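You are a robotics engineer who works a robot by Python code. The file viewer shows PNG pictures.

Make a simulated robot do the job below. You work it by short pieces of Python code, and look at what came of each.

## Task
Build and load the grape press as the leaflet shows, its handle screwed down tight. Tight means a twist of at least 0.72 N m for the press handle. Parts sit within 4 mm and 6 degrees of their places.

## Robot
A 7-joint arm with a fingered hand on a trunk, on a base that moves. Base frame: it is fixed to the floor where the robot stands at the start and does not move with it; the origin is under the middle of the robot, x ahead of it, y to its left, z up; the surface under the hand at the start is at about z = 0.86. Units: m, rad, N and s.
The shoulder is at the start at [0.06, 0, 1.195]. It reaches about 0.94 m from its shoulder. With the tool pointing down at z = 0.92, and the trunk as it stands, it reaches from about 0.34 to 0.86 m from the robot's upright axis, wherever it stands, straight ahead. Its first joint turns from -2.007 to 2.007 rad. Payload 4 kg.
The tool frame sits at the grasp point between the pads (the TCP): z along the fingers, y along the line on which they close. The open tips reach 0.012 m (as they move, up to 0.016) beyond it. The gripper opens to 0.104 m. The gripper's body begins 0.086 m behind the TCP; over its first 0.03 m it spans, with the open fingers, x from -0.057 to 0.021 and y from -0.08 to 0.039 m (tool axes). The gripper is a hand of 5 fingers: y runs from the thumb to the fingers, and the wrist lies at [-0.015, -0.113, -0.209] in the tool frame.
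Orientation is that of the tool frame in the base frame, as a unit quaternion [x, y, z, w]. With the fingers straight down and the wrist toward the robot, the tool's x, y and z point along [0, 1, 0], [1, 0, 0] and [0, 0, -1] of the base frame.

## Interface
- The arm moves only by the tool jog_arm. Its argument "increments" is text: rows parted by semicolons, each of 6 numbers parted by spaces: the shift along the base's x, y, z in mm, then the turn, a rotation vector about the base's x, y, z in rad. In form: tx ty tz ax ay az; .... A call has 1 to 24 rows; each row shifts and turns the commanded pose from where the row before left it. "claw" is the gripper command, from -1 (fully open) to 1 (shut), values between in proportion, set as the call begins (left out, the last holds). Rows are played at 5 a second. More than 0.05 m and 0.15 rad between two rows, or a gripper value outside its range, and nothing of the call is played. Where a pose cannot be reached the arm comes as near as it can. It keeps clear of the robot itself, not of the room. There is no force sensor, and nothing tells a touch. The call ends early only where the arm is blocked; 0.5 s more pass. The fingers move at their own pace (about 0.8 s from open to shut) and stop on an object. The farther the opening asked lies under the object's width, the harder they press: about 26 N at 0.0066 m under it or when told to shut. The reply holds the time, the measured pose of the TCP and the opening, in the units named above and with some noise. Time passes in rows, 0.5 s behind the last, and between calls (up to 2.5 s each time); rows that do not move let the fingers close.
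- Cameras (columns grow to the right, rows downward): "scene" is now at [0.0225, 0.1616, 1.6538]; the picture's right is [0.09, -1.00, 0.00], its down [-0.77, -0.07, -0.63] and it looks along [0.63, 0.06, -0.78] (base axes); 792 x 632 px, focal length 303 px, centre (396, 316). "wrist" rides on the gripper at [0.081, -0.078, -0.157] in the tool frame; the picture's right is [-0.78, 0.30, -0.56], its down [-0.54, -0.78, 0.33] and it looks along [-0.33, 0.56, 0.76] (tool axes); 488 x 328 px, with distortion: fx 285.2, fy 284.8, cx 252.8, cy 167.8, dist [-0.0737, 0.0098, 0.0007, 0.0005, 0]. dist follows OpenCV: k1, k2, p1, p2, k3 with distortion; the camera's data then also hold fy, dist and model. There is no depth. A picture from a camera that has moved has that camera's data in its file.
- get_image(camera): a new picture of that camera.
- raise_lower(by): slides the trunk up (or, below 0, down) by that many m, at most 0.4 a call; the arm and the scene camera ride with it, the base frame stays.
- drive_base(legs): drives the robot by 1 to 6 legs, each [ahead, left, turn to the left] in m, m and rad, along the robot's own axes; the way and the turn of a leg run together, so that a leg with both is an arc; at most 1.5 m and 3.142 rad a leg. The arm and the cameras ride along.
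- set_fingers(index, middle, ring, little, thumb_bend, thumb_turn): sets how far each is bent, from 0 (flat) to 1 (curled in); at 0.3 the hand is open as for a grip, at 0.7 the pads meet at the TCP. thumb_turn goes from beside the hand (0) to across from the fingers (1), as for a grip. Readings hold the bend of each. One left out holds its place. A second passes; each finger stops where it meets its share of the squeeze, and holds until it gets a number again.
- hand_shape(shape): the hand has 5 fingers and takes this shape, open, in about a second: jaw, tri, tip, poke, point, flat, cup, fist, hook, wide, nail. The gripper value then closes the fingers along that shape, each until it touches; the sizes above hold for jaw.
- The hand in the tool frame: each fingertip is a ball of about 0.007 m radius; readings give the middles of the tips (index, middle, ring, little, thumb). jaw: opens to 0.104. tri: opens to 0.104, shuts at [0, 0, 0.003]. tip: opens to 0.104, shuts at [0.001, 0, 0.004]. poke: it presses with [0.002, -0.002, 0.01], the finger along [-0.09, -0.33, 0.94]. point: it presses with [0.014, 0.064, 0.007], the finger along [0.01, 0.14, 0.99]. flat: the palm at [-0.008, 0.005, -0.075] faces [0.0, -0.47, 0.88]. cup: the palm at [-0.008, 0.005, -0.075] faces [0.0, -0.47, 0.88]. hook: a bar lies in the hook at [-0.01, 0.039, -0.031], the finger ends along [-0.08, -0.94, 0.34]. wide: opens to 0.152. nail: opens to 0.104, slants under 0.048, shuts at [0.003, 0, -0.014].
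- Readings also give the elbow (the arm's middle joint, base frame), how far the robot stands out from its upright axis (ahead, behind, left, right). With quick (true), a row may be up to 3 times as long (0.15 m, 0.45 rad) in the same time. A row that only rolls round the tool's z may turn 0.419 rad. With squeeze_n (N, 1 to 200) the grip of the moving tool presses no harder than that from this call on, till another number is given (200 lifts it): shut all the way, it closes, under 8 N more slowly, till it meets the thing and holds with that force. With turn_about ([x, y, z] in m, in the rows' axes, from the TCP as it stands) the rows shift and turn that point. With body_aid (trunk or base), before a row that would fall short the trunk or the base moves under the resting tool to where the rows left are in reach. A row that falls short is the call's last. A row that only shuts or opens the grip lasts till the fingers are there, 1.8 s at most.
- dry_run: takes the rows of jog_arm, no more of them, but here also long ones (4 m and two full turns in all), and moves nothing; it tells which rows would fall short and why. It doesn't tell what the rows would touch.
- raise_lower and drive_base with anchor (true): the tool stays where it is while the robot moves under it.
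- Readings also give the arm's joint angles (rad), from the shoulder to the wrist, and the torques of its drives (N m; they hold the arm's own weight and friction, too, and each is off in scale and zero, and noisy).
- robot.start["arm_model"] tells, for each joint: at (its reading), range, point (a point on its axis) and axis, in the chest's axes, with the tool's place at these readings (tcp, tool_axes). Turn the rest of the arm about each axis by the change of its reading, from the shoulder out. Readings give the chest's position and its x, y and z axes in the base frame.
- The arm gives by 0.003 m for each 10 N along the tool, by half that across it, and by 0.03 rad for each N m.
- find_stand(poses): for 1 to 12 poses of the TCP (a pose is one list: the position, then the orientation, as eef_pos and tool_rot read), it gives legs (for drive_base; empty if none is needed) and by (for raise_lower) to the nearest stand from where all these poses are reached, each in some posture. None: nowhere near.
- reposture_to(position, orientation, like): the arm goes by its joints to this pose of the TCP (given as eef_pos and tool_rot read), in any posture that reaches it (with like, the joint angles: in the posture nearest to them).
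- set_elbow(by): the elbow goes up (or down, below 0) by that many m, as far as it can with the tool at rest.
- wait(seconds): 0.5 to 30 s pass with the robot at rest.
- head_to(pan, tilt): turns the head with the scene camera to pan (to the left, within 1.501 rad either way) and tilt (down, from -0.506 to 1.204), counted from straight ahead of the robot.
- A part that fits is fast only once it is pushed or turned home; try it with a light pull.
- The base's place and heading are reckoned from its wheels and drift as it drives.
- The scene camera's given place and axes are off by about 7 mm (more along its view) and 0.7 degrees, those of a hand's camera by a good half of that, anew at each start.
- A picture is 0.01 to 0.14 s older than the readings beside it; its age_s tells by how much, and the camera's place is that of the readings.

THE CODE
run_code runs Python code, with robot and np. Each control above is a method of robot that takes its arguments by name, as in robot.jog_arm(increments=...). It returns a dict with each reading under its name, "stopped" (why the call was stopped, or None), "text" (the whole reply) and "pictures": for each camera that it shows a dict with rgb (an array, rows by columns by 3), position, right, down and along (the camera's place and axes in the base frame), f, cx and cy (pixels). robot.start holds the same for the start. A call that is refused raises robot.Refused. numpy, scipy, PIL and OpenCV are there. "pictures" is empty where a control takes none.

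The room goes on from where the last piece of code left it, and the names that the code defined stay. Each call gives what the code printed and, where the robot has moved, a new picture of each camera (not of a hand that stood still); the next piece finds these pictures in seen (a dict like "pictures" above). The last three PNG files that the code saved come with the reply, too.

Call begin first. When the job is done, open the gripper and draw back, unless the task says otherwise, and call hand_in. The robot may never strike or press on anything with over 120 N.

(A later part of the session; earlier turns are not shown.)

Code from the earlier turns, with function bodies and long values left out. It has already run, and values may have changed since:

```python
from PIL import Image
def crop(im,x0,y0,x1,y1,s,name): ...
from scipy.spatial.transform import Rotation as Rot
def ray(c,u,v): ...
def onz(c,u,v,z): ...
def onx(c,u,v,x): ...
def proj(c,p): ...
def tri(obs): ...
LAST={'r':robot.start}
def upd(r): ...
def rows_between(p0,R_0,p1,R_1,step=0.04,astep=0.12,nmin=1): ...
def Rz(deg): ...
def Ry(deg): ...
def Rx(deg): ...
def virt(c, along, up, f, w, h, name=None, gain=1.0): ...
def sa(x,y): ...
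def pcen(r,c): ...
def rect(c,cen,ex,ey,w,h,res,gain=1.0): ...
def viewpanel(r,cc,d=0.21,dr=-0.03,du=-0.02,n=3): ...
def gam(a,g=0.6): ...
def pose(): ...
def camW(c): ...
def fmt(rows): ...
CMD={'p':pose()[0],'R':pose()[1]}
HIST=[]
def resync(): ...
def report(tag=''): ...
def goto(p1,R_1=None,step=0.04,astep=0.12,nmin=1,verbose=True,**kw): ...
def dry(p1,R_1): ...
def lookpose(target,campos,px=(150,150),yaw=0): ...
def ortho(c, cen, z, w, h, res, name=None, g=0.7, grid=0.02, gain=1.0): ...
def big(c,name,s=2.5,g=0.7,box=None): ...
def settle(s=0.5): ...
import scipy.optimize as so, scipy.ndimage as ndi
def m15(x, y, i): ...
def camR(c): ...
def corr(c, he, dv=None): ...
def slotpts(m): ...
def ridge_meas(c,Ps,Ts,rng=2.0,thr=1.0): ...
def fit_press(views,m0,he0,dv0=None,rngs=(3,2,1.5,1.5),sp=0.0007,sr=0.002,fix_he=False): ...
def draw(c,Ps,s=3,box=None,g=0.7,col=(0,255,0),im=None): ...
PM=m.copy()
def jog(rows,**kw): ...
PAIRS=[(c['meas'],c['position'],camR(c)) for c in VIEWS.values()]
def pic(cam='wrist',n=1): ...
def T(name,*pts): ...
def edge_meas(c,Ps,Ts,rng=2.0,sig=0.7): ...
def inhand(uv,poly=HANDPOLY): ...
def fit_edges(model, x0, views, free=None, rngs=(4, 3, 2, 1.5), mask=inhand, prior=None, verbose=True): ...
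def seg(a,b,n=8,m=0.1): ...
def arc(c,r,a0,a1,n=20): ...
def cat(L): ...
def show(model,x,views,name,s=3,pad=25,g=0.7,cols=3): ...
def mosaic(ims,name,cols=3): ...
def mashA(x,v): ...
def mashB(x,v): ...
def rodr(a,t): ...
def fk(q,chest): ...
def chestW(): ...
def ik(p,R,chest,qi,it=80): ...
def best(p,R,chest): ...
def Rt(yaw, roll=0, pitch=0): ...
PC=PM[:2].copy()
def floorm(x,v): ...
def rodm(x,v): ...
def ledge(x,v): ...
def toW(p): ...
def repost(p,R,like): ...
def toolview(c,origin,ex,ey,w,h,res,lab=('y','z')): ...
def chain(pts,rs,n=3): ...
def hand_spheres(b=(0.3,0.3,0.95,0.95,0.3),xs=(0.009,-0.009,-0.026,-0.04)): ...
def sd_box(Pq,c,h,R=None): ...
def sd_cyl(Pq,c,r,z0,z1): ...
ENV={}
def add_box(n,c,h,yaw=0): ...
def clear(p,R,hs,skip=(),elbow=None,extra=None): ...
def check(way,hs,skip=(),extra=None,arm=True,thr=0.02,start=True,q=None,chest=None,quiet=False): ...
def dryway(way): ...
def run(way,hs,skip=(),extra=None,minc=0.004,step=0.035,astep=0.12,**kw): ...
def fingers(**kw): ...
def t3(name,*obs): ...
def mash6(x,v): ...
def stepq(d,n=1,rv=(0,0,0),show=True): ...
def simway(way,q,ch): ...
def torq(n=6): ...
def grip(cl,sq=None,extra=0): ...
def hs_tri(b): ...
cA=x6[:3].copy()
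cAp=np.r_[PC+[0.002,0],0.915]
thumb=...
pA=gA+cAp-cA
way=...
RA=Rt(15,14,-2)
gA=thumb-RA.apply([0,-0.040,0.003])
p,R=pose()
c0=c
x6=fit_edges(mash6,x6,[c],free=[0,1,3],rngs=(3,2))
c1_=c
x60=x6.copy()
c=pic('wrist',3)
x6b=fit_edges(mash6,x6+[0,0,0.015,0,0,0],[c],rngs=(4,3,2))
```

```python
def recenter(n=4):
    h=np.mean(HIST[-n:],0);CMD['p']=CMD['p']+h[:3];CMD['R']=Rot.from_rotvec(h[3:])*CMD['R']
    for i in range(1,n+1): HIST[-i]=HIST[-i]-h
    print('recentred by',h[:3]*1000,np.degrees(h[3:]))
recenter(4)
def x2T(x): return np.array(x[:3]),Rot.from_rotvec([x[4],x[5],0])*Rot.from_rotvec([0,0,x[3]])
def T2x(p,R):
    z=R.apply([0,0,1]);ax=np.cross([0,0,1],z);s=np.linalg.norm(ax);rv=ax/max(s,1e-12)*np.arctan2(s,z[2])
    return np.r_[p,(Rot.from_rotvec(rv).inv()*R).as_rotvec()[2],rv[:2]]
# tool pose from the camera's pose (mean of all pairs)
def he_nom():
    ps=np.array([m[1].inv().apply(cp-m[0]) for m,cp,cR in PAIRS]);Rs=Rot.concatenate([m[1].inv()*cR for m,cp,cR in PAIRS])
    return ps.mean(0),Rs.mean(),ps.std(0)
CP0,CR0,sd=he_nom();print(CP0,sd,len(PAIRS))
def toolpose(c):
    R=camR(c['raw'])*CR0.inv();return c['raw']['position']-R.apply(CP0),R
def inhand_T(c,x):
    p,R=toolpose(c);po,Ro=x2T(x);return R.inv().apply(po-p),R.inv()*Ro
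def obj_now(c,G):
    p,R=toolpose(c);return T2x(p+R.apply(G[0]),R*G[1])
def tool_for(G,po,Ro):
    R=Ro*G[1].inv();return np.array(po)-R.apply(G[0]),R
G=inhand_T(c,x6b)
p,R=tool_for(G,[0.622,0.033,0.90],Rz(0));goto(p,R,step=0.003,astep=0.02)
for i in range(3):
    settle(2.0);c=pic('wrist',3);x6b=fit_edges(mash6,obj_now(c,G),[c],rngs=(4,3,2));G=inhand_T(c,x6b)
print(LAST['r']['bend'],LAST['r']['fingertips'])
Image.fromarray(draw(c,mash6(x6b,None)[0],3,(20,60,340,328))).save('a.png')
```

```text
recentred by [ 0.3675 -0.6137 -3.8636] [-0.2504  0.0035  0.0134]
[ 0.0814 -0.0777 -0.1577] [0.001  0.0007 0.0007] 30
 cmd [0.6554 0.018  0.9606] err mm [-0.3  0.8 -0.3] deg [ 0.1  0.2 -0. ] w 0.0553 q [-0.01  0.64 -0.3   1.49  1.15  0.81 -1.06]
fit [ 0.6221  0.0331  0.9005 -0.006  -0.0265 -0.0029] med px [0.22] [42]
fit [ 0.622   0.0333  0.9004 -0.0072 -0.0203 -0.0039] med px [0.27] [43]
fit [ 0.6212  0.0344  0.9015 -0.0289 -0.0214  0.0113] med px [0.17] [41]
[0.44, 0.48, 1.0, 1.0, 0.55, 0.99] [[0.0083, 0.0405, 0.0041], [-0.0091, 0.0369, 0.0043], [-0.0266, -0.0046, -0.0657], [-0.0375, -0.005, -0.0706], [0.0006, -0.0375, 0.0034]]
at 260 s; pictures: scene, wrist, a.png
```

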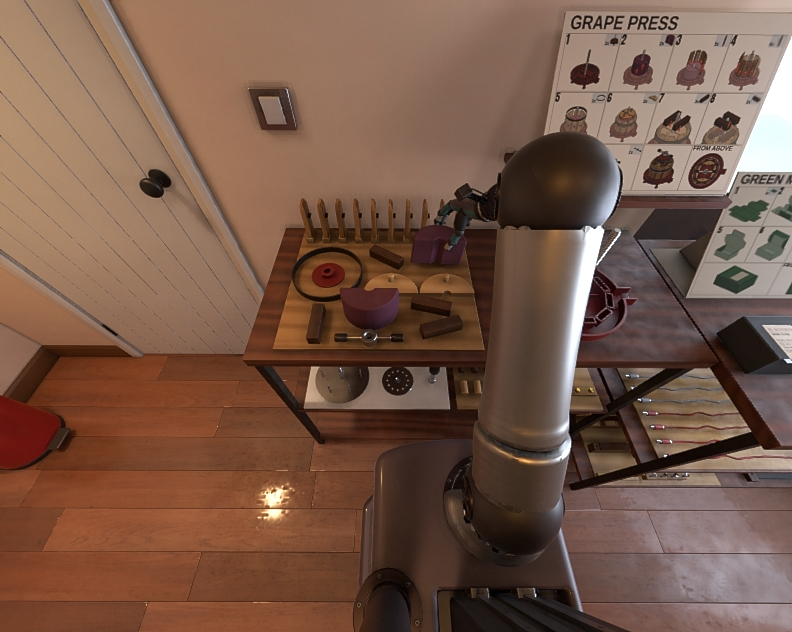

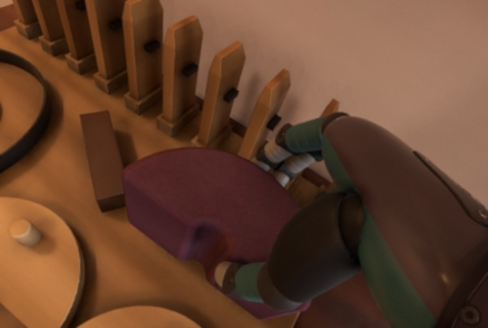

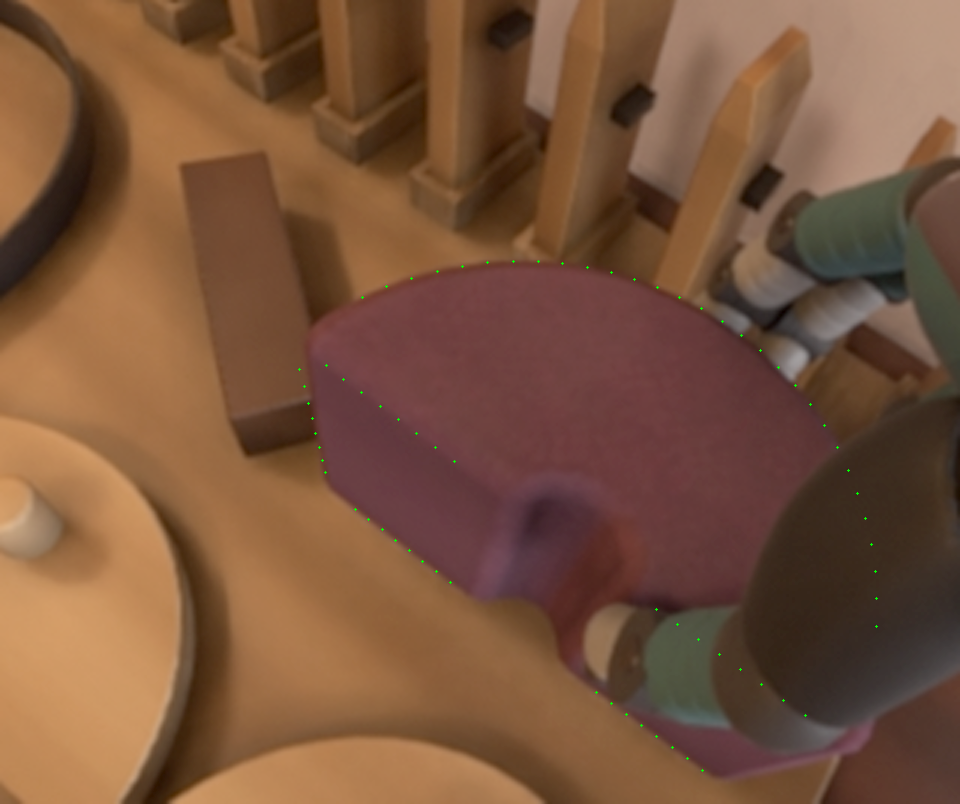

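```python
G=inhand_T(c,[0.6218,0.0337,0.9008,-0.012,-0.023,0.0])
def held(G,pts):
    pts=np.array(pts,float);return np.c_[G[0]+G[1].apply(pts[:,:3]),pts[:,3]]
MASHS=[[0.058*np.cos(a),0.058*np.sin(a),z,0.01] for a in np.linspace(-1.35,1.35,9) for z in(0.01,0.04,0.066)]
ex=held(G,MASHS)
pU,RA=tool_for(G,np.r_[PC+[0.002,0],1.135],Rz(-0.6))
pL,_=tool_for(G,[0.60,0.035,0.96],Rz(-0.6))
run([(pL,RA)],hs_tri(0.46),extra=ex,step=0.006,astep=0.03)
run([([0.53,0.02,1.10],RA),([0.52,-0.02,pU[2]],RA),(pU+[-0.005,0.03,0],RA)],hs_tri(0.46),extra=ex,step=0.015)
run([(pU+[0.004,0,0],RA)],hs_tri(0.46),extra=ex,step=0.006)
settle();c=pic('wrist',3);x6b=fit_edges(mash6,obj_now(c,G),[c],rngs=(3,2))
a=draw(c,mash6(x6b,None)[0],3,(20,60,340,328));a=draw(c,slotpts(PM)[0],3,(20,60,340,328),im=a,col=(255,255,0))
Image.fromarray(a).save('a.png')
```

```text
clearance: {'rack8': (15, 'middle', 0), 'ledge': (19, 'wrist', 0), 'table': (20, 'held', 0)} ik err 0.0000 margin 0.83 minq6 0.81 q [-0.02  0.52 -0.33  1.52  1.07  0.88 -0.96]
 cmd [0.6335 0.0194 1.0202] err mm [0.4 0.9 0.7] deg [-0.1 -0.  -0. ] w 0.0544 q [-0.03  0.52 -0.33  1.51  1.06  0.89 -0.95]
clearance: {'rod': (19, 'held', 2)} ik err 0.0000 margin 0.35 minq6 0.88 q [ 0.63  0.56 -0.35  0.94  0.97  1.65 -0.95]
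 cmd [ 0.5239 -0.2619  1.1952] err mm [-2.5 -0.2  2.2] deg [ 0.3  0.1 -0.1] w 0.0537 q [ 0.52  0.58 -0.57  0.94  1.1   1.72 -0.98]
clearance: {} ik err 0.0000 margin 0.28 minq6 1.70 q [ 0.65  0.67 -0.43  0.77  1.06  1.72 -0.93]
 cmd [ 0.5329 -0.2919  1.1952] err mm [-1.4 -0.9  1.5] deg [ 0.5  0.1 -0.1] w 0.0535 q [ 0.61  0.68 -0.55  0.78  1.14  1.76 -0.95]
fit [ 0.4948 -0.28    1.135  -0.0053 -0.0124  0.0195] med px [0.21] [43]
at 274 s; pictures: scene, wrist, a.png
```

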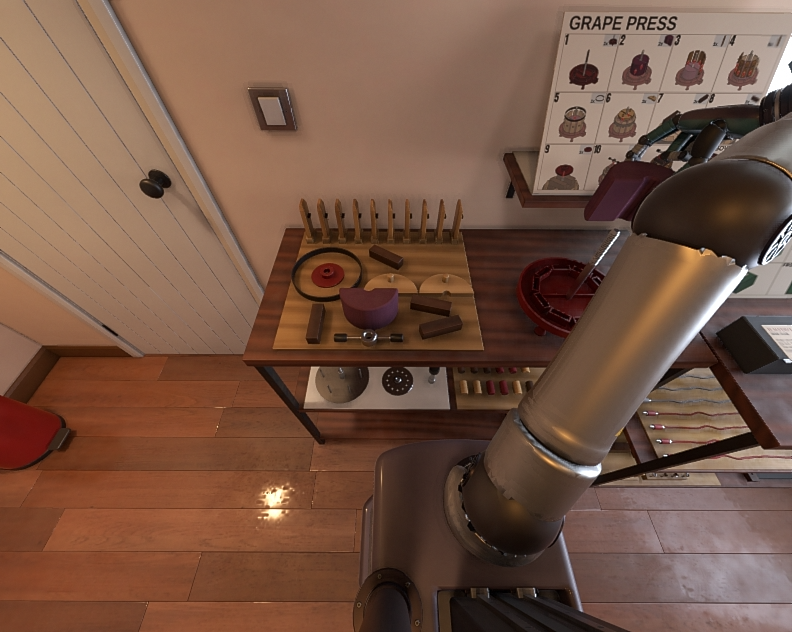

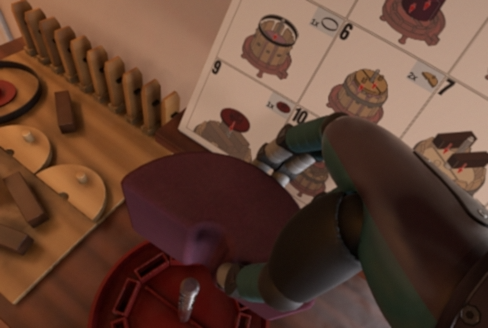

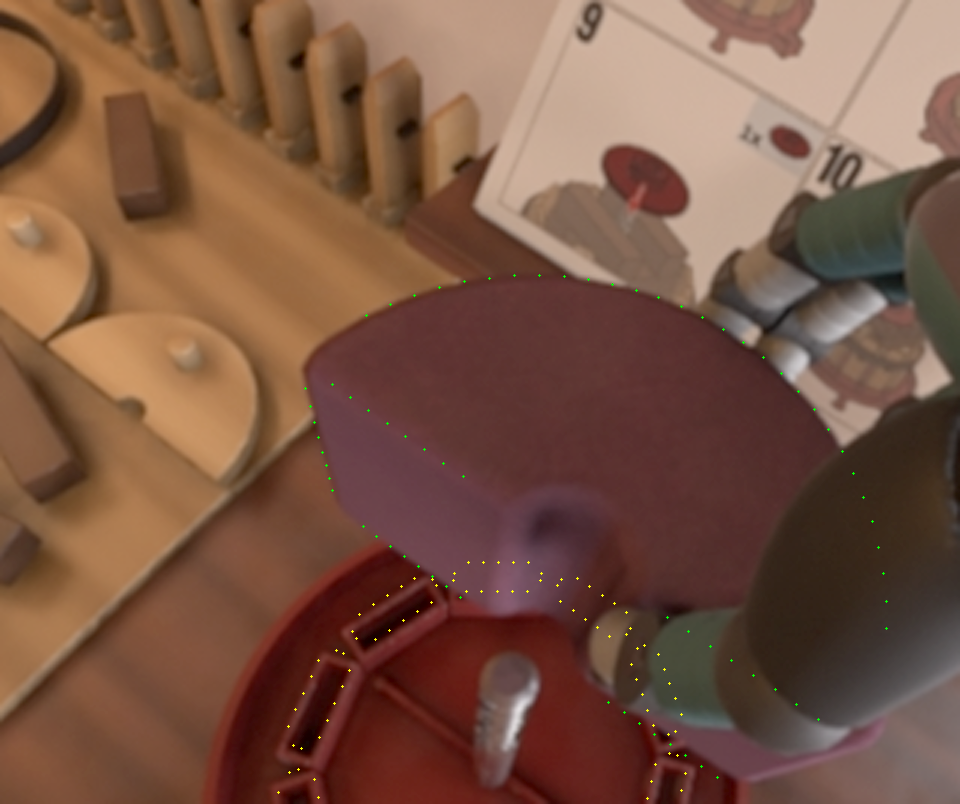

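```python
def loc_press(views,ks=None,m0=None,free=(0,1),rngs=(2.5,2,1.5),verbose=True):
    x=(PM if m0 is None else m0).copy();free=list(free)
    sel=np.ones(140,bool) if ks is None else np.isin(np.arange(140)//14,ks)
    for rng in rngs:
        Ps,Ts=slotpts(x);ms=[]
        for v in views:
            q,nn,ok,w=ridge_meas(v,Ps,Ts,rng);H,Wd=v['rgb'].shape[:2]
            ok&=sel&~inhand(q)&(q[:,0]>3)&(q[:,0]<Wd-4)&(q[:,1]>3)&(q[:,1]<H-4);ms.append((q,nn,ok))
        def res(y):
            xx=x.copy();xx[free]=y;Ps,_=slotpts(xx)
            e=np.concatenate([((proj(v,Ps)-q)*nn).sum(1)[ok]/0.4 for v,(q,nn,ok) in zip(views,ms)]);return e/np.sqrt(np.sqrt(1+e*e))
        s=so.least_squares(res,x[free],x_scale=0.001);x[free]=s.x
    if verbose: print('press',x[:4],'shift mm',np.round((x[:3]-PM[:3])*1000,1),'n',len(s.fun),'med',np.round(np.median(np.abs(s.fun))*0.4,2))
    return x
loc_press([c],ks=[1,2,3,7])
G=inhand_T(c,x6b)
pU,RA=tool_for(G,np.r_[PC+[0.006,0],1.135],Rz(-0.6))
goto(pU,RA,step=0.003,astep=0.02)
run([(pU+[0,0,-0.05],RA)],hs_tri(0.46),step=0.004,minc=0.002)
c=pic('wrist',3);x6b=fit_edges(mash6,obj_now(c,G),[c],rngs=(3,2));loc_press([c],ks=[1,2,3,7])
a=draw(c,mash6(x6b,None)[0],3,(20,60,340,328));a=draw(c,slotpts(PM)[0],3,(20,60,340,328),im=a,col=(255,255,0))
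a=draw(c,arc(np.r_[PC,1.11],0.008,0,6.28,16)[0],3,(20,60,340,328),im=a,col=(0,255,255))
Image.fromarray(a).save('a.png')
```

```text
press [ 0.4899 -0.2792  0.9367 -0.0112] shift mm [-3.5 -2.9  0. ] n 30 med 0.04
 cmd [ 0.533  -0.2896  1.1965] err mm [-2.5 -0.7  0.7] deg [ 0.4  0.2 -0.1] w 0.0537 q [ 0.61  0.67 -0.54  0.8   1.15  1.75 -0.95]
clearance: {} ik err 0.0000 margin 0.27 minq6 1.61 q [ 0.65  0.64 -0.36  0.96  1.02  1.61 -1.04]
 cmd [ 0.533  -0.2896  1.1465] err mm [-1.2  0.4  1.6] deg [ 0.4  0.1 -0.2] w 0.0541 q [ 0.58  0.66 -0.53  0.96  1.13  1.66 -1.07]
fit [ 0.4989 -0.2769  1.0844  0.0023 -0.0236 -0.003 ] med px [0.24] [42]
press [ 0.4905 -0.2776  0.9367 -0.0112] shift mm [-2.9 -1.3  0. ] n 28 med 0.12
at 277 s; pictures: scene, wrist, a.png
```

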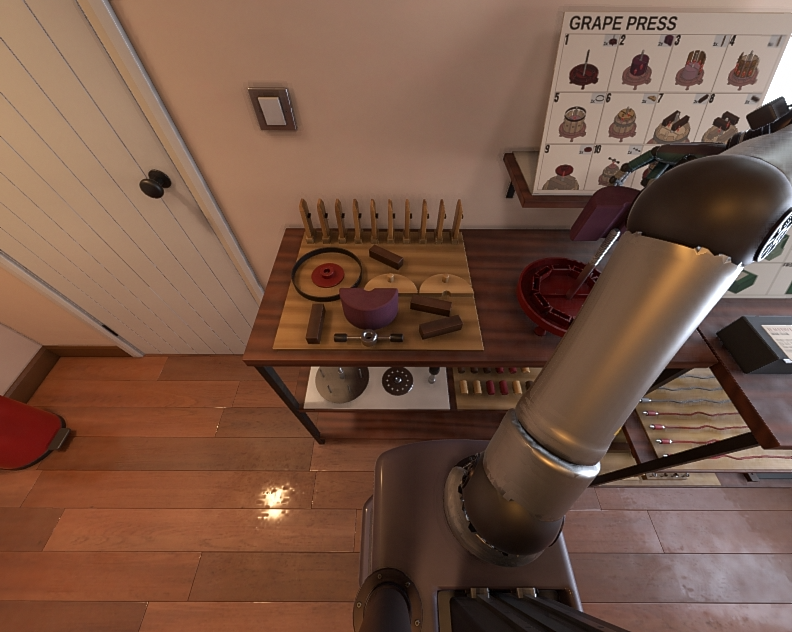

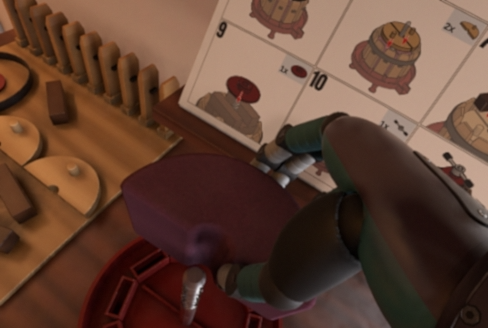

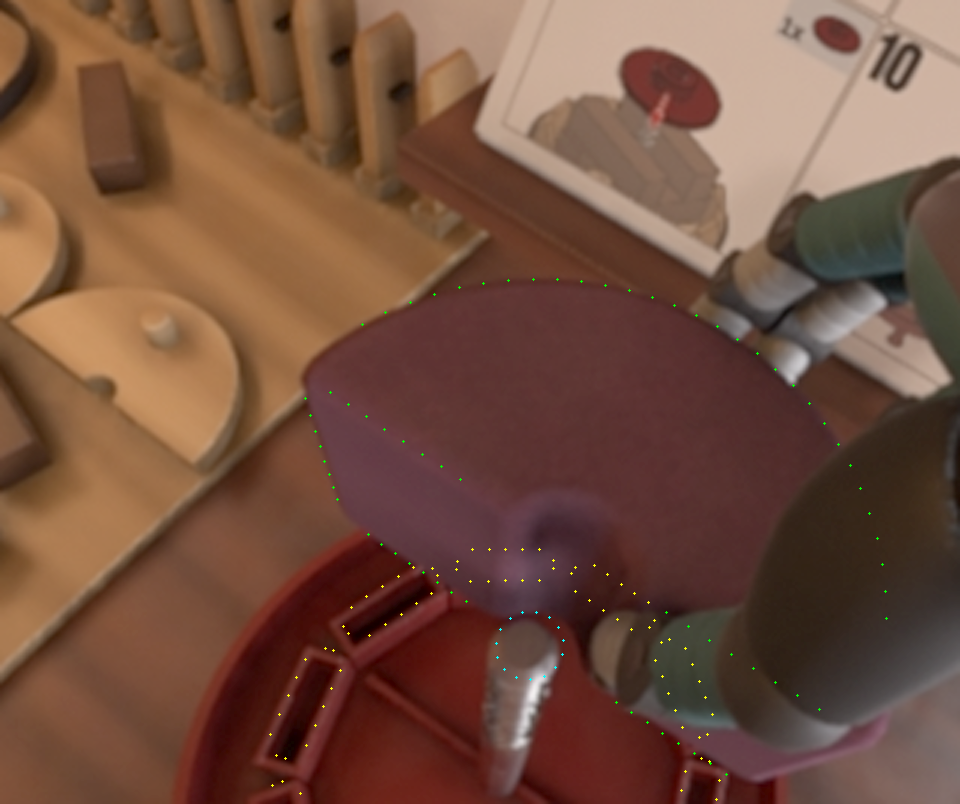

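```python
G=inhand_T(c,x6b)
p,RA=tool_for(G,[0.497,-0.277,1.03],Rz(-0.6));p=p-np.mean(HIST[-3:],0)[:3]*0
run([(p,RA)],hs_tri(0.46),step=0.004,astep=0.02,minc=0.002)
c=pic('wrist',2);x6b=fit_edges(mash6,obj_now(c,G),[c],rngs=(3,2));print(LAST['r']['joint torques']);ca=c;xa_=x6b
run([(p+[0,0,-0.08],RA)],hs_tri(0.46),step=0.004,minc=0.002);print(LAST['r']['joint torques'])
c=pic('wrist',3);x6b=fit_edges(mash6,obj_now(c,G),[c],rngs=(3,2));pm=loc_press([c],ks=[2,3,4,7],m0=PM+[-0.003,-0.001,0,0,0,0,0])
ims=[]
for cc,xx in((ca,xa_),(c,x6b)):
    a=draw(cc,mash6(xx,None)[0],2.5,(20,100,340,328));ims.append(draw(cc,slotpts(pm)[0],2.5,(20,100,340,328),im=a,col=(255,255,0)))
mosaic(ims,'a.png',1)
```

```text
clearance: {'rod': (6, 'thumb', 0), 'ledge': (19, 'middle', 0)} ik err 0.0000 margin 0.36 minq6 1.53 q [ 0.65  0.67 -0.37  1.09  1.05  1.53 -1.14]
 cmd [ 0.5298 -0.291   1.0923] err mm [-1.6 -0.   1.3] deg [ 0.4 -0.  -0.2] w 0.0538 q [ 0.56  0.69 -0.54  1.1   1.16  1.59 -1.17]
fit [ 0.4948 -0.2777  1.0314 -0.0211 -0.016  -0.0074] med px [0.21] [36]
[0.02, -14.93, -1.05, -8.05, 2.1, 0.42, 0.03]
clearance: {'rod': (6, 'thumb', 0), 'ledge': (14, 'middle', 0)} ik err 0.0000 margin 0.43 minq6 1.41 q [ 0.64  0.73 -0.35  1.22  1.08  1.41 -1.29]
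 cmd [ 0.5298 -0.291   1.0123] err mm [-3.5  1.2  2.5] deg [ 0.4 -0.  -0.2] w 0.0538 q [ 0.56  0.75 -0.5   1.23  1.17  1.48 -1.32]
[-0.33, -15.24, -1.12, -7.85, 1.92, 0.77, -0.06]
fit [ 0.4958 -0.2755  0.9514 -0.0097 -0.02   -0.0139] med px [0.19] [43]
press [ 0.4916 -0.2757  0.9367 -0.0112] shift mm [-1.8  0.6  0. ] n 21 med 0.3
at 285 s; pictures: scene, wrist, a.png
```

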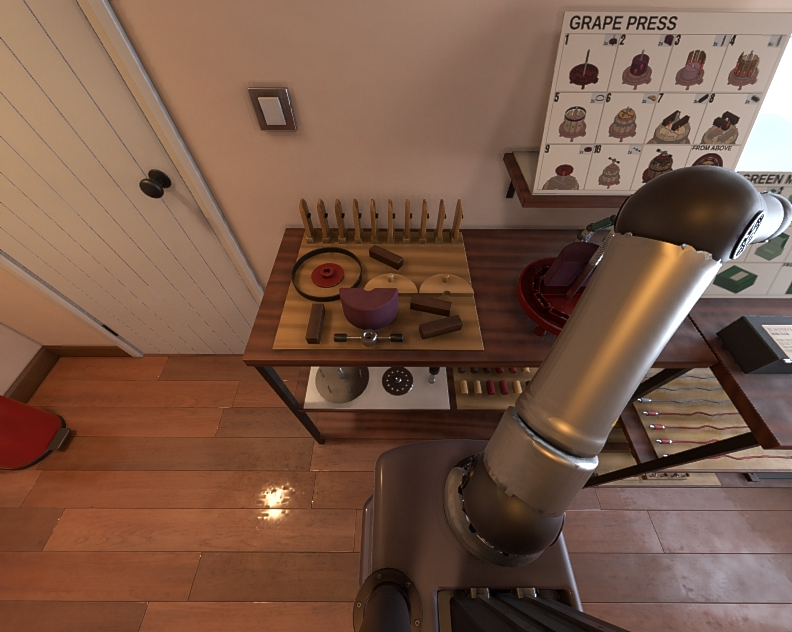

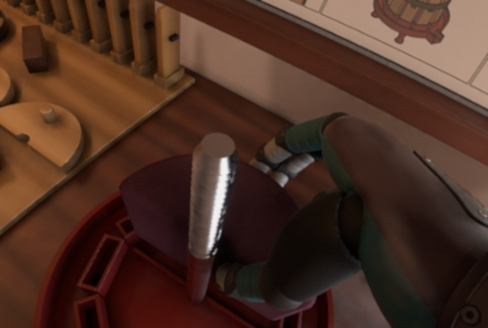

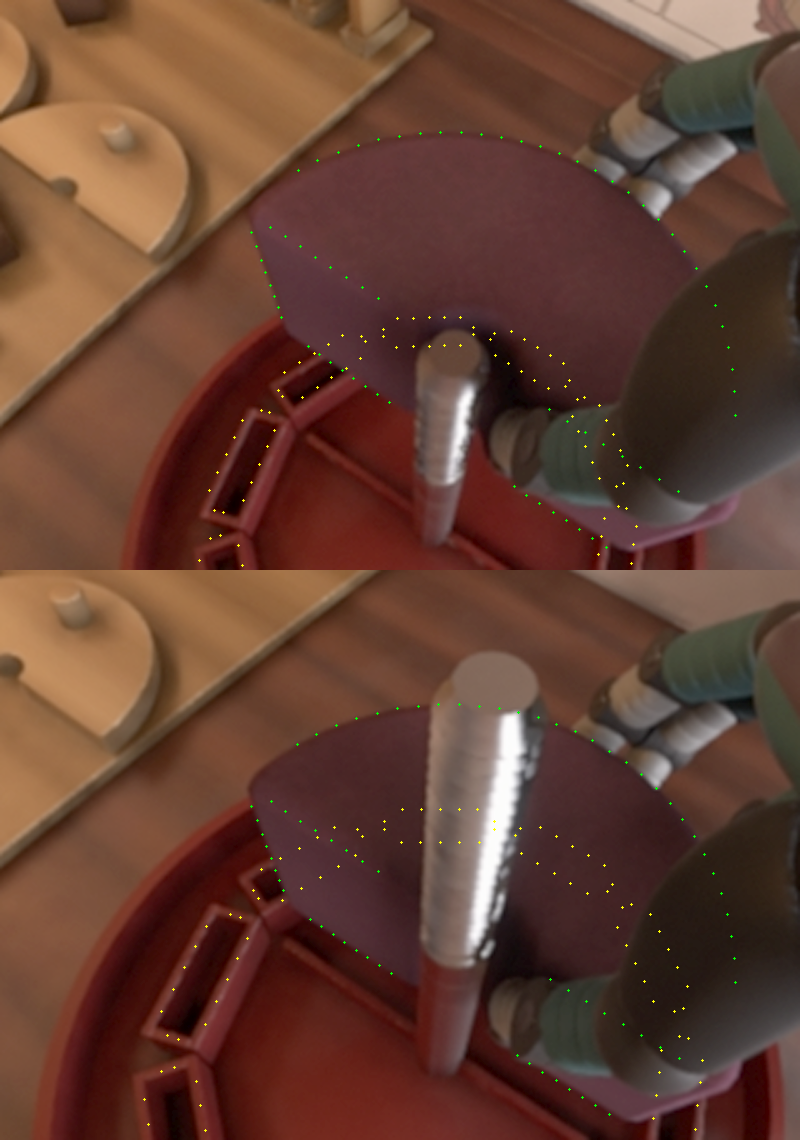

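```python
def Jv():
    pp,RR,pts,axs=fk(np.array(LAST['r']['joint angles']),chestW());return np.cross(axs,pp-pts),axs
def fz(t,t0):
    J,_=Jv();w=np.array([0,1/.2,1/.2,1/.2,1/.06,1/.06,0]);a=J[:,2]*w
    return -float(a@((np.array(t)-t0)*w)/(a@a))  # upward force on the hand
def descend(dist,step=0.002,fstop=None,t0=None,d=(0,0,-1),per=2,verbose=True):
    out=[];d=np.array(d,float);n=int(round(dist/step))
    for i in range(n):
        r=jog([np.r_[d*step*1000/per,0,0,0]]*per);t=np.array(r['joint torques'])
        if t0 is None: t0=t
        f=fz(t,t0);p,R=pose();out.append((round((i+1)*step*1000,1),round(f,1),round((p-CMD['p'])[2]*1000,1)))
        if fstop is not None and f>fstop: break
    if verbose: print('descent (mm,F,dz):',out)
    return out
goto(CMD['p']+[-0.0015,0,-0.006],step=0.002)
descend(0.033,0.003,fstop=5.5)
c=pic('wrist',3);x6b=fit_edges(mash6,obj_now(c,G),[c],rngs=(3,2));pm=loc_press([c],ks=[2,3,4,7],m0=pm)
a=draw(c,mash6(x6b,None)[0],3,(20,100,340,328));Image.fromarray(draw(c,slotpts(pm)[0],3,(20,100,340,328),im=a,col=(255,255,0))).save('a.png')
```

```text
cmd [ 0.5283 -0.291   1.0063] err mm [-1.8 -0.2  1.1] deg [ 0.3 -0.1 -0.3] w 0.0542 q [ 0.57  0.75 -0.5   1.24  1.17  1.47 -1.34]
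descent (mm,F,dz): [(3.0, -0.0, np.float64(1.0)), (6.0, -0.1, np.float64(2.9)), (9.0, -0.2, np.float64(1.1)), (12.0, -0.2, np.float64(0.5)), (15.0, 0.4, np.float64(2.5)), (18.0, 0.8, np.float64(0.1)), (21.0, 1.3, np.float64(1.4)), (24.0, 2.6, np.float64(1.6)), (27.0, 7.1, np.float64(4.1))]
fit [ 0.4919 -0.2772  0.9225 -0.0592 -0.0869  0.0338] med px [0.57] [44]
press [ 0.4914 -0.2777  0.9367 -0.0112] shift mm [-2.  -1.4  0. ] n 20 med 0.24
at 293 s; pictures: scene, wrist, a.png
```

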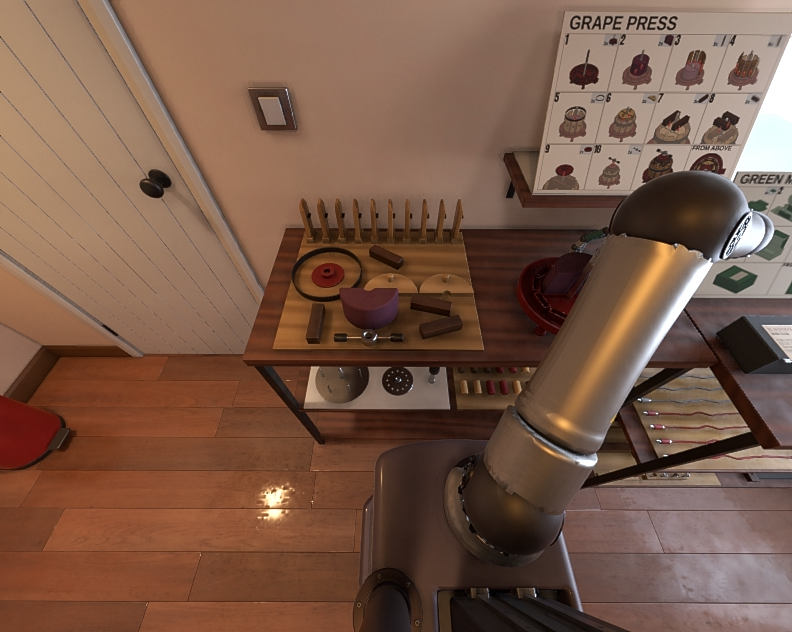

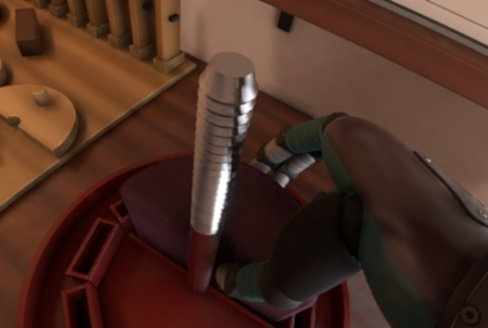

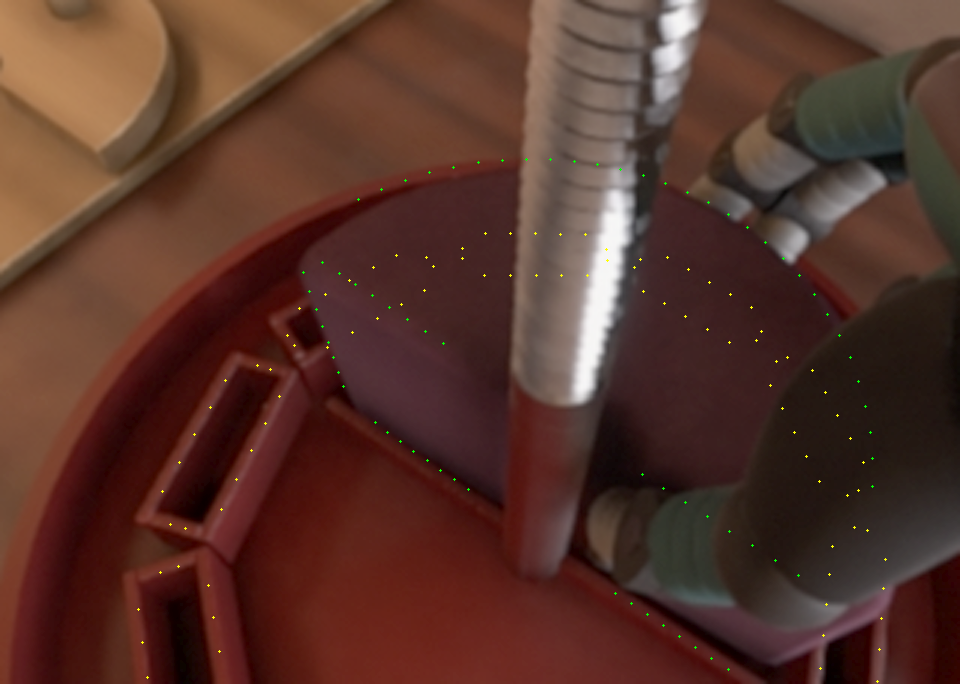

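```python
grip(-0.5,None,0.5)
p0=CMD['p'].copy();R=CMD['R']
run([(p0+[0,-0.003,0.035],R)],hs_tri(0.40),step=0.004,minc=0.001)
run([(p0+[-0.01,-0.03,0.07],R),(p0+[-0.04,-0.06,0.12],R)],hs_tri(0.40),step=0.006,minc=0.003)
p,R=lookpose([0.5,-0.276,0.95],[0.40,-0.24,1.33],px=(150,160),yaw=10)
run([(p0+[-0.06,-0.06,0.19],CMD['R']),(p,R)],hs_tri(0.40),step=0.015)
settle();c=pic('wrist',3);pm=loc_press([c],ks=[2,3,4,5,6,7,8],free=(0,1,3))
def mashtop(x,v):
    Ps,Ts=mash6(x,v);return Ps,Ts
xA=fit_edges(mash6,np.r_[pm[:2]+[0.002,0],0.915,-0.01,0,0],[c],free=[0,1,3],rngs=(3,2,1.5))
a=draw(c,mash6(xA,None)[0],4,(20,30,290,290));Image.fromarray(draw(c,slotpts(pm)[0],4,(20,30,290,290),im=a,col=(255,255,0))).save('a.png')
```

```text
grip w 0.0776 [0.4, 0.4, 0.95, 0.96, 0.41, 0.98] [[7.5, 45.3, 3.7], [-8.4, 45.6, 4.3], [-24.8, -6.6, -55.1], [-36.0, -8.3, -62.0], [-0.2, -46.6, 2.0]]
clearance: {'rod': (10, 'thumb', 0)} ik err 0.0000 margin 0.55 minq6 1.43 q [ 0.6   0.74 -0.44  1.22  1.13  1.45 -1.31]
 cmd [ 0.5283 -0.294   1.0143] err mm [-2.3  1.5  1.8] deg [ 0.5 -0.1 -0.2] w 0.0776 q [ 0.57  0.75 -0.51  1.23  1.18  1.49 -1.32]
clearance: {'rod': (12, 'thumb', 0)} ik err 0.0000 margin 0.38 minq6 1.47 q [ 0.85  0.72 -0.26  0.96  0.98  1.63 -1.15]
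 cmd [ 0.4883 -0.351   1.0993] err mm [-2.8 -0.6  1.1] deg [ 0.5 -0.1 -0.2] w 0.0776 q [ 0.72  0.76 -0.55  0.96  1.17  1.72 -1.2 ]
clearance: {} ik err 0.0000 margin 0.25 minq6 1.33 q [ 0.61  0.36 -0.27  1.16  0.41  1.33 -1.04]
 cmd [ 0.4535 -0.3301  1.1665] err mm [-2.8  0.3  0.5] deg [ 0.5 -0.2  0. ] w 0.0776 q [ 0.3   0.42 -0.78  1.16  0.66  1.42 -1.17]
press [ 0.4922 -0.2765  0.9367 -0.0099] shift mm [-1.2 -0.2  0. ] n 89 med 0.22
fit [ 0.4973 -0.2774  0.915   0.0204  0.      0.    ] med px [0.24] [57]
at 304 s; pictures: scene, wrist, a.png
```

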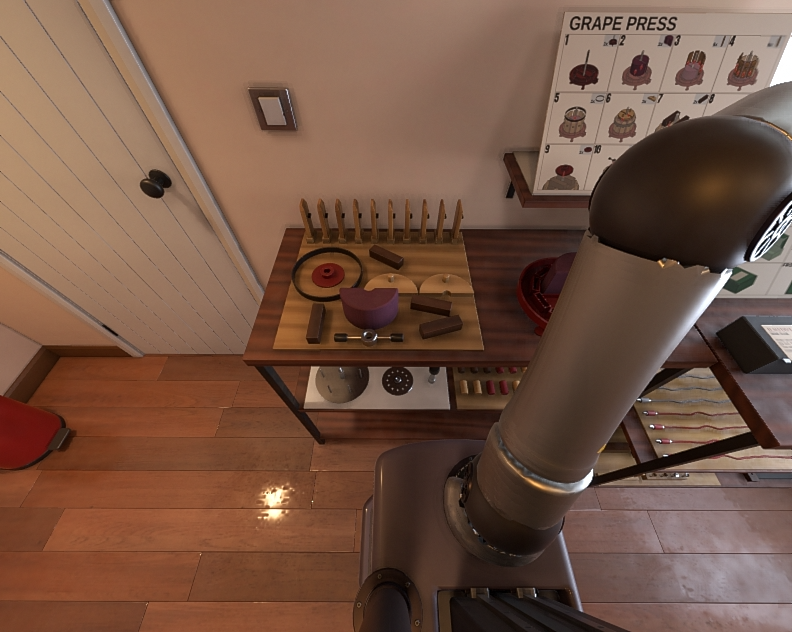

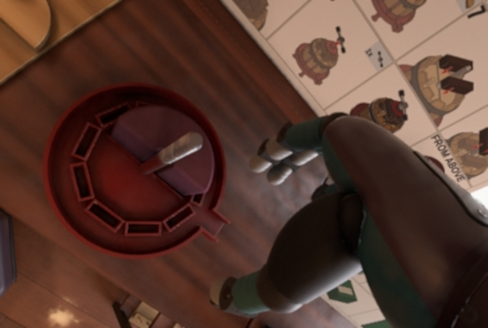

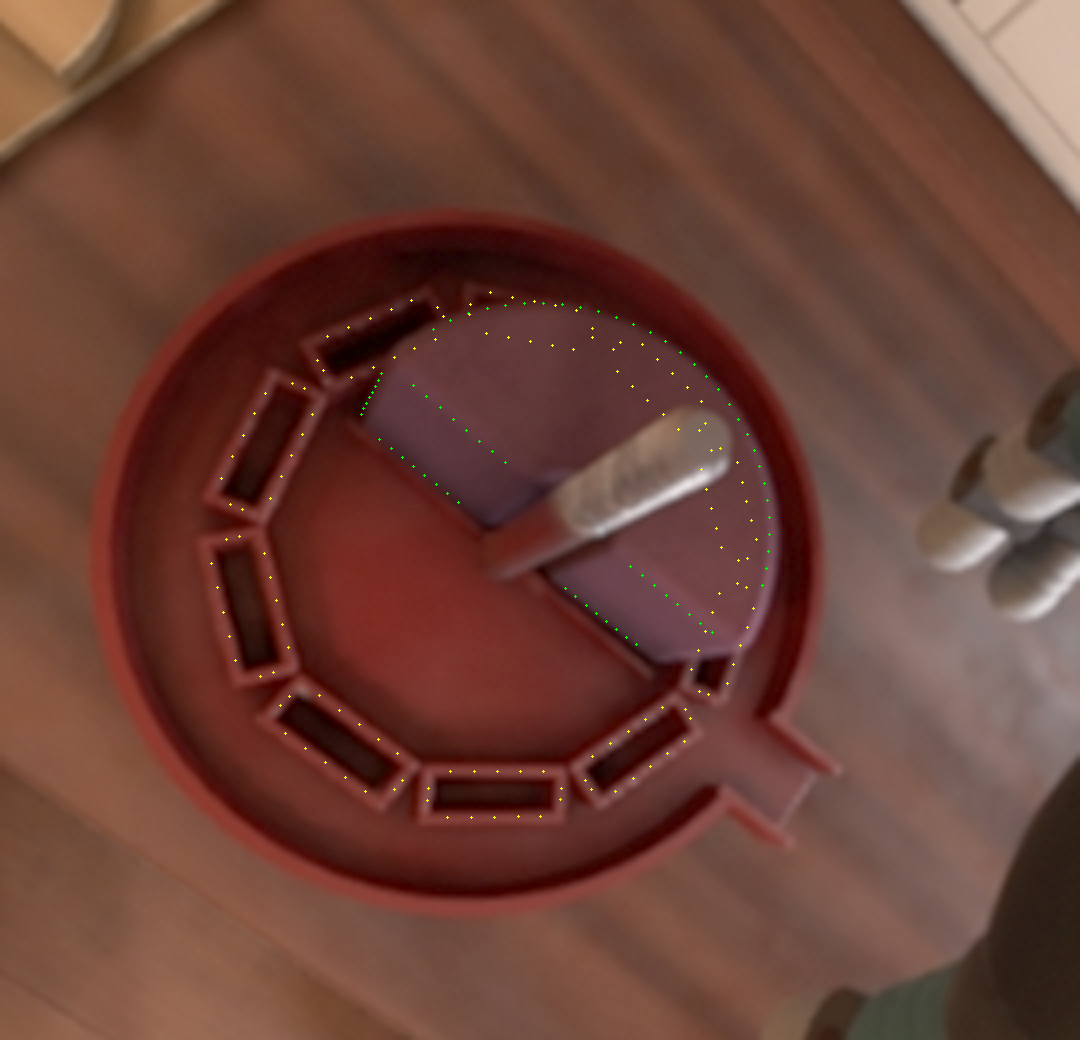

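```python
cs=[c]
for cp,yaw in(([0.50,-0.20,1.33],-15),([0.46,-0.10,1.28],-30)):
    p,R=lookpose([0.5,-0.276,0.95],cp,px=(150,160),yaw=yaw)
    run([(p,R)],hs_tri(0.40),step=0.015,astep=0.08);settle();cs.append(pic('wrist',3))
pms=[loc_press([k],ks=[2,3,4,5,6,7],free=(0,1,3)) for k in cs]
def shifted(k,pm,ref):
    k=dict(k);k['position']=k['position']-np.r_[pm[:2]-ref[:2],0];return k
PM2=np.mean(pms,0);cs2=[shifted(k,pm,PM2) for k,pm in zip(cs,pms)]
def mashvis(x,v):
    R=Rot.from_rotvec([x[4],x[5],0])*Rot.from_rotvec([0,0,x[3]]);Rr=0.067;H=0.0757;g=0.001
    c=np.array([0,0,H]);e=np.array([1.,0,0]);t=np.array([0,1.,0])
    L=[arc(c,Rr,-1.3,1.3,40)]
    for s in(-1,1): L.append(seg(c+g*e+s*0.02*t,c+g*e+s*0.062*t,10))
    Ps,Ts=cat(L);return R.apply(Ps)+x[:3],R.apply(Ts)
xA=fit_edges(mashvis,xA,cs2,free=[0,1,2,3],rngs=(3,2,1.5));print('offset',(xA[:2]-PM2[:2])*1000,np.degrees(xA[3]-PM2[3]))
show(mashvis,xA,cs2,'a.png',4,pad=35,cols=2)
```

```text
clearance: {} ik err 0.0000 margin 0.57 minq6 1.38 q [ 0.11  0.52 -0.88  1.05  0.4   1.44 -0.55]
 cmd [ 0.4759 -0.3045  1.1681] err mm [-2.   1.4  1.1] deg [0.2 0.  0. ] w 0.0776 q [ 0.09  0.52 -0.92  1.06  0.42  1.45 -0.57]
clearance: {'rod': (16, 'index', 0)} ik err 0.0000 margin 0.40 minq6 0.97 q [-0.84  0.09 -1.33  1.65 -0.32  0.97  0.22]
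 cmd [ 0.434  -0.2386  1.1465] err mm [-2.1  1.2  1.1] deg [-0.  -0.4  0.1] w 0.0776 q [-0.94  0.06 -1.42  1.66 -0.35  0.97  0.24]
press [ 0.4922 -0.2765  0.9367 -0.0103] shift mm [-1.2 -0.2  0. ] n 82 med 0.12
press [ 0.4928 -0.2777  0.9367 -0.0133] shift mm [-0.6 -1.4  0. ] n 84 med 0.21
press [ 0.4927 -0.2749  0.9367 -0.0111] shift mm [-0.7  1.4  0. ] n 84 med 0.22
fit [ 0.4967 -0.2785  0.9189  0.0263  0.      0.    ] med px [0.3, 0.27, 0.51] [56, 46, 49]
offset [ 4.162  -2.1242] 2.168158950231738
at 309 s; pictures: scene, wrist, a.png
```

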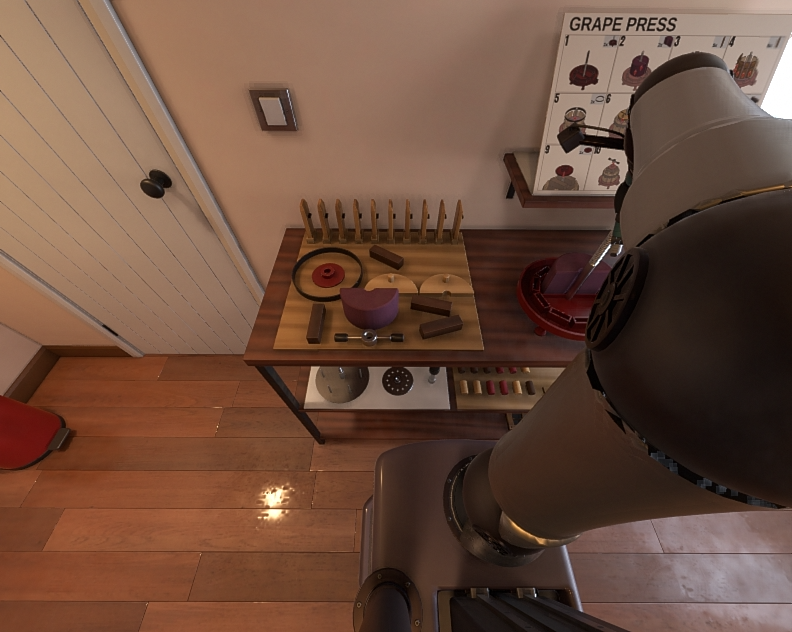

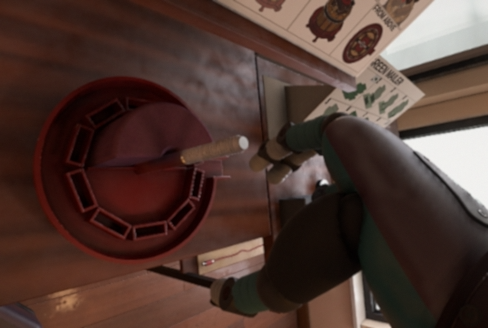

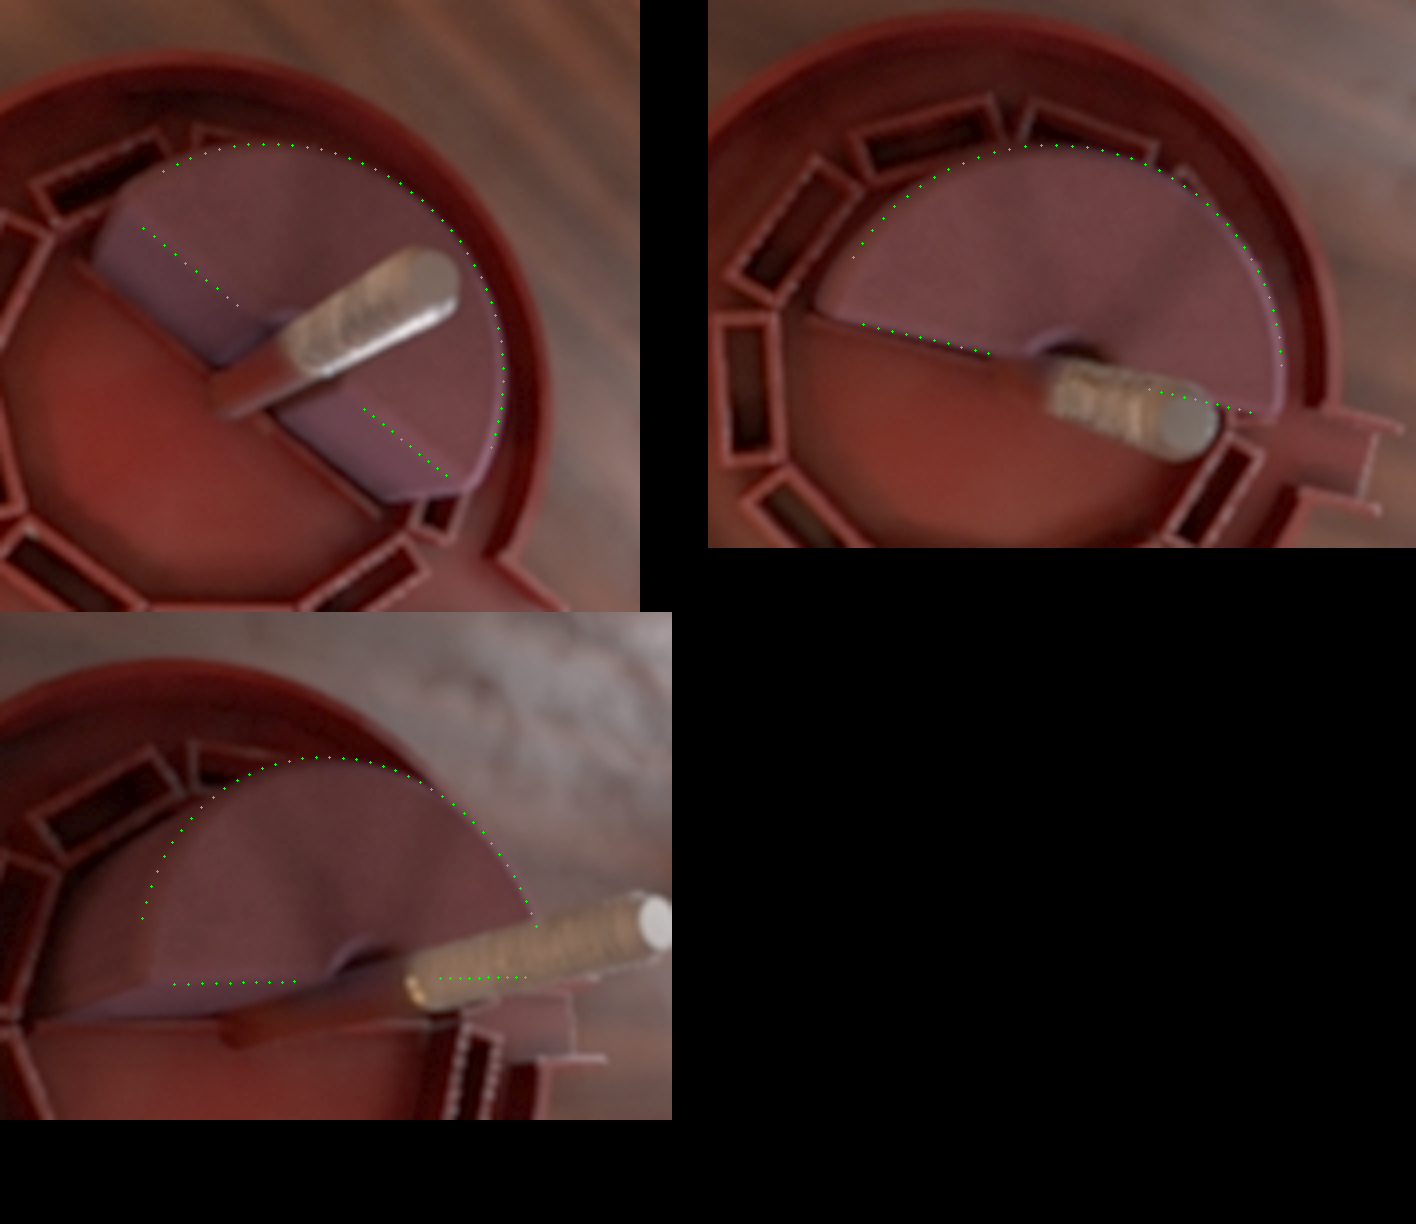

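```python
PM[:2]=PM2[:2];PC=PM[:2].copy();recenter(3)
r=upd(robot.hand_shape(shape='poke'));r=settle(2.0);print(r['bend'],r['fingertips'])
tipP=np.array(r['fingertips'][0]);hsP=hand_spheres((0.74,0.95,0.95,0.96,0.5),xs=(0.002,-0.008,-0.025,-0.036))
ENV['mashA']=lambda Q:np.maximum(sd_cyl(Q,PC+[0.002,0],0.069,0.915,0.995),PC[0]-Q[:,0])
RN=Rt(42,22,0);az=np.radians(-42);er=np.array([np.cos(az),np.sin(az),0])
cc=np.r_[xA[:2],0.951]
def at(rad,z=0.951): return np.r_[(cc+er*rad)[:2],z]-RN.apply(tipP)
way=[([0.44,-0.36,1.17],Rt(20,10)),(at(0.085,1.06)+[-0.04,-0.04,0],RN),(at(0.085,1.0)+[-0.01,-0.01,0],RN),(at(0.083),RN)]
check(way,hsP);print('\n'.join(simway([(CMD['p'],CMD['R'])]+way,LAST['r']['joint angles'],chestW())[0]));print(dryway(way))
```

```text
recentred by [-2.2824  0.9622  0.8934] [ 0.219  -0.1799  0.0546]
[0.71, 0.93, 0.95, 0.96, 1.0, 1.0] [[0.0015, 0.0013, 0.0026], [-0.0084, -0.0038, -0.0473], [-0.025, -0.0077, -0.0551], [-0.0379, -0.0091, -0.0619], [0.0058, -0.0024, -0.0412]]
clearance: {'ledge': (-13, 'palm', 2), 'pan': (6, 'thumb', 3), 'leaflet': (6, 'palm', 2), 'mashA': (11, 'index', 3)} ik err 0.1058 margin 0.01 minq6 0.93 q [ 0.83  1.23  0.17  0.41  0.53  1.78 -1.31]
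[0] amp 2.3 mg 0.19 q6min 0.93 e 0.000 q [ 0.63  0.65 -0.77  0.92  1.11  1.82 -1.38]
[1] amp 4.6 mg 0.01 q6min 1.84 e 0.138 q [ 0.94  1.42 -0.41  0.04  1.25  2.   -0.98]
[2] amp 2.5 mg 0.01 q6min 1.97 e 0.112 q [ 0.77  1.27 -0.44  0.21  1.12  1.97 -1.27]
[3] amp 1.5 mg 0.06 q6min 1.86 e 0.000 q [ 0.7   1.25 -0.46  0.41  1.09  1.86 -1.4 ]
would fall short: row 3, 4 (row 3: joint 6 at its end (1 is at the shoulder); short by 0.027 m and 0.087 rad; another posture of the arm reaches the last pose; with body_aid the robot looks for a place from which the rows are in reach)
at 313 s; pictures: scene, wrist
```

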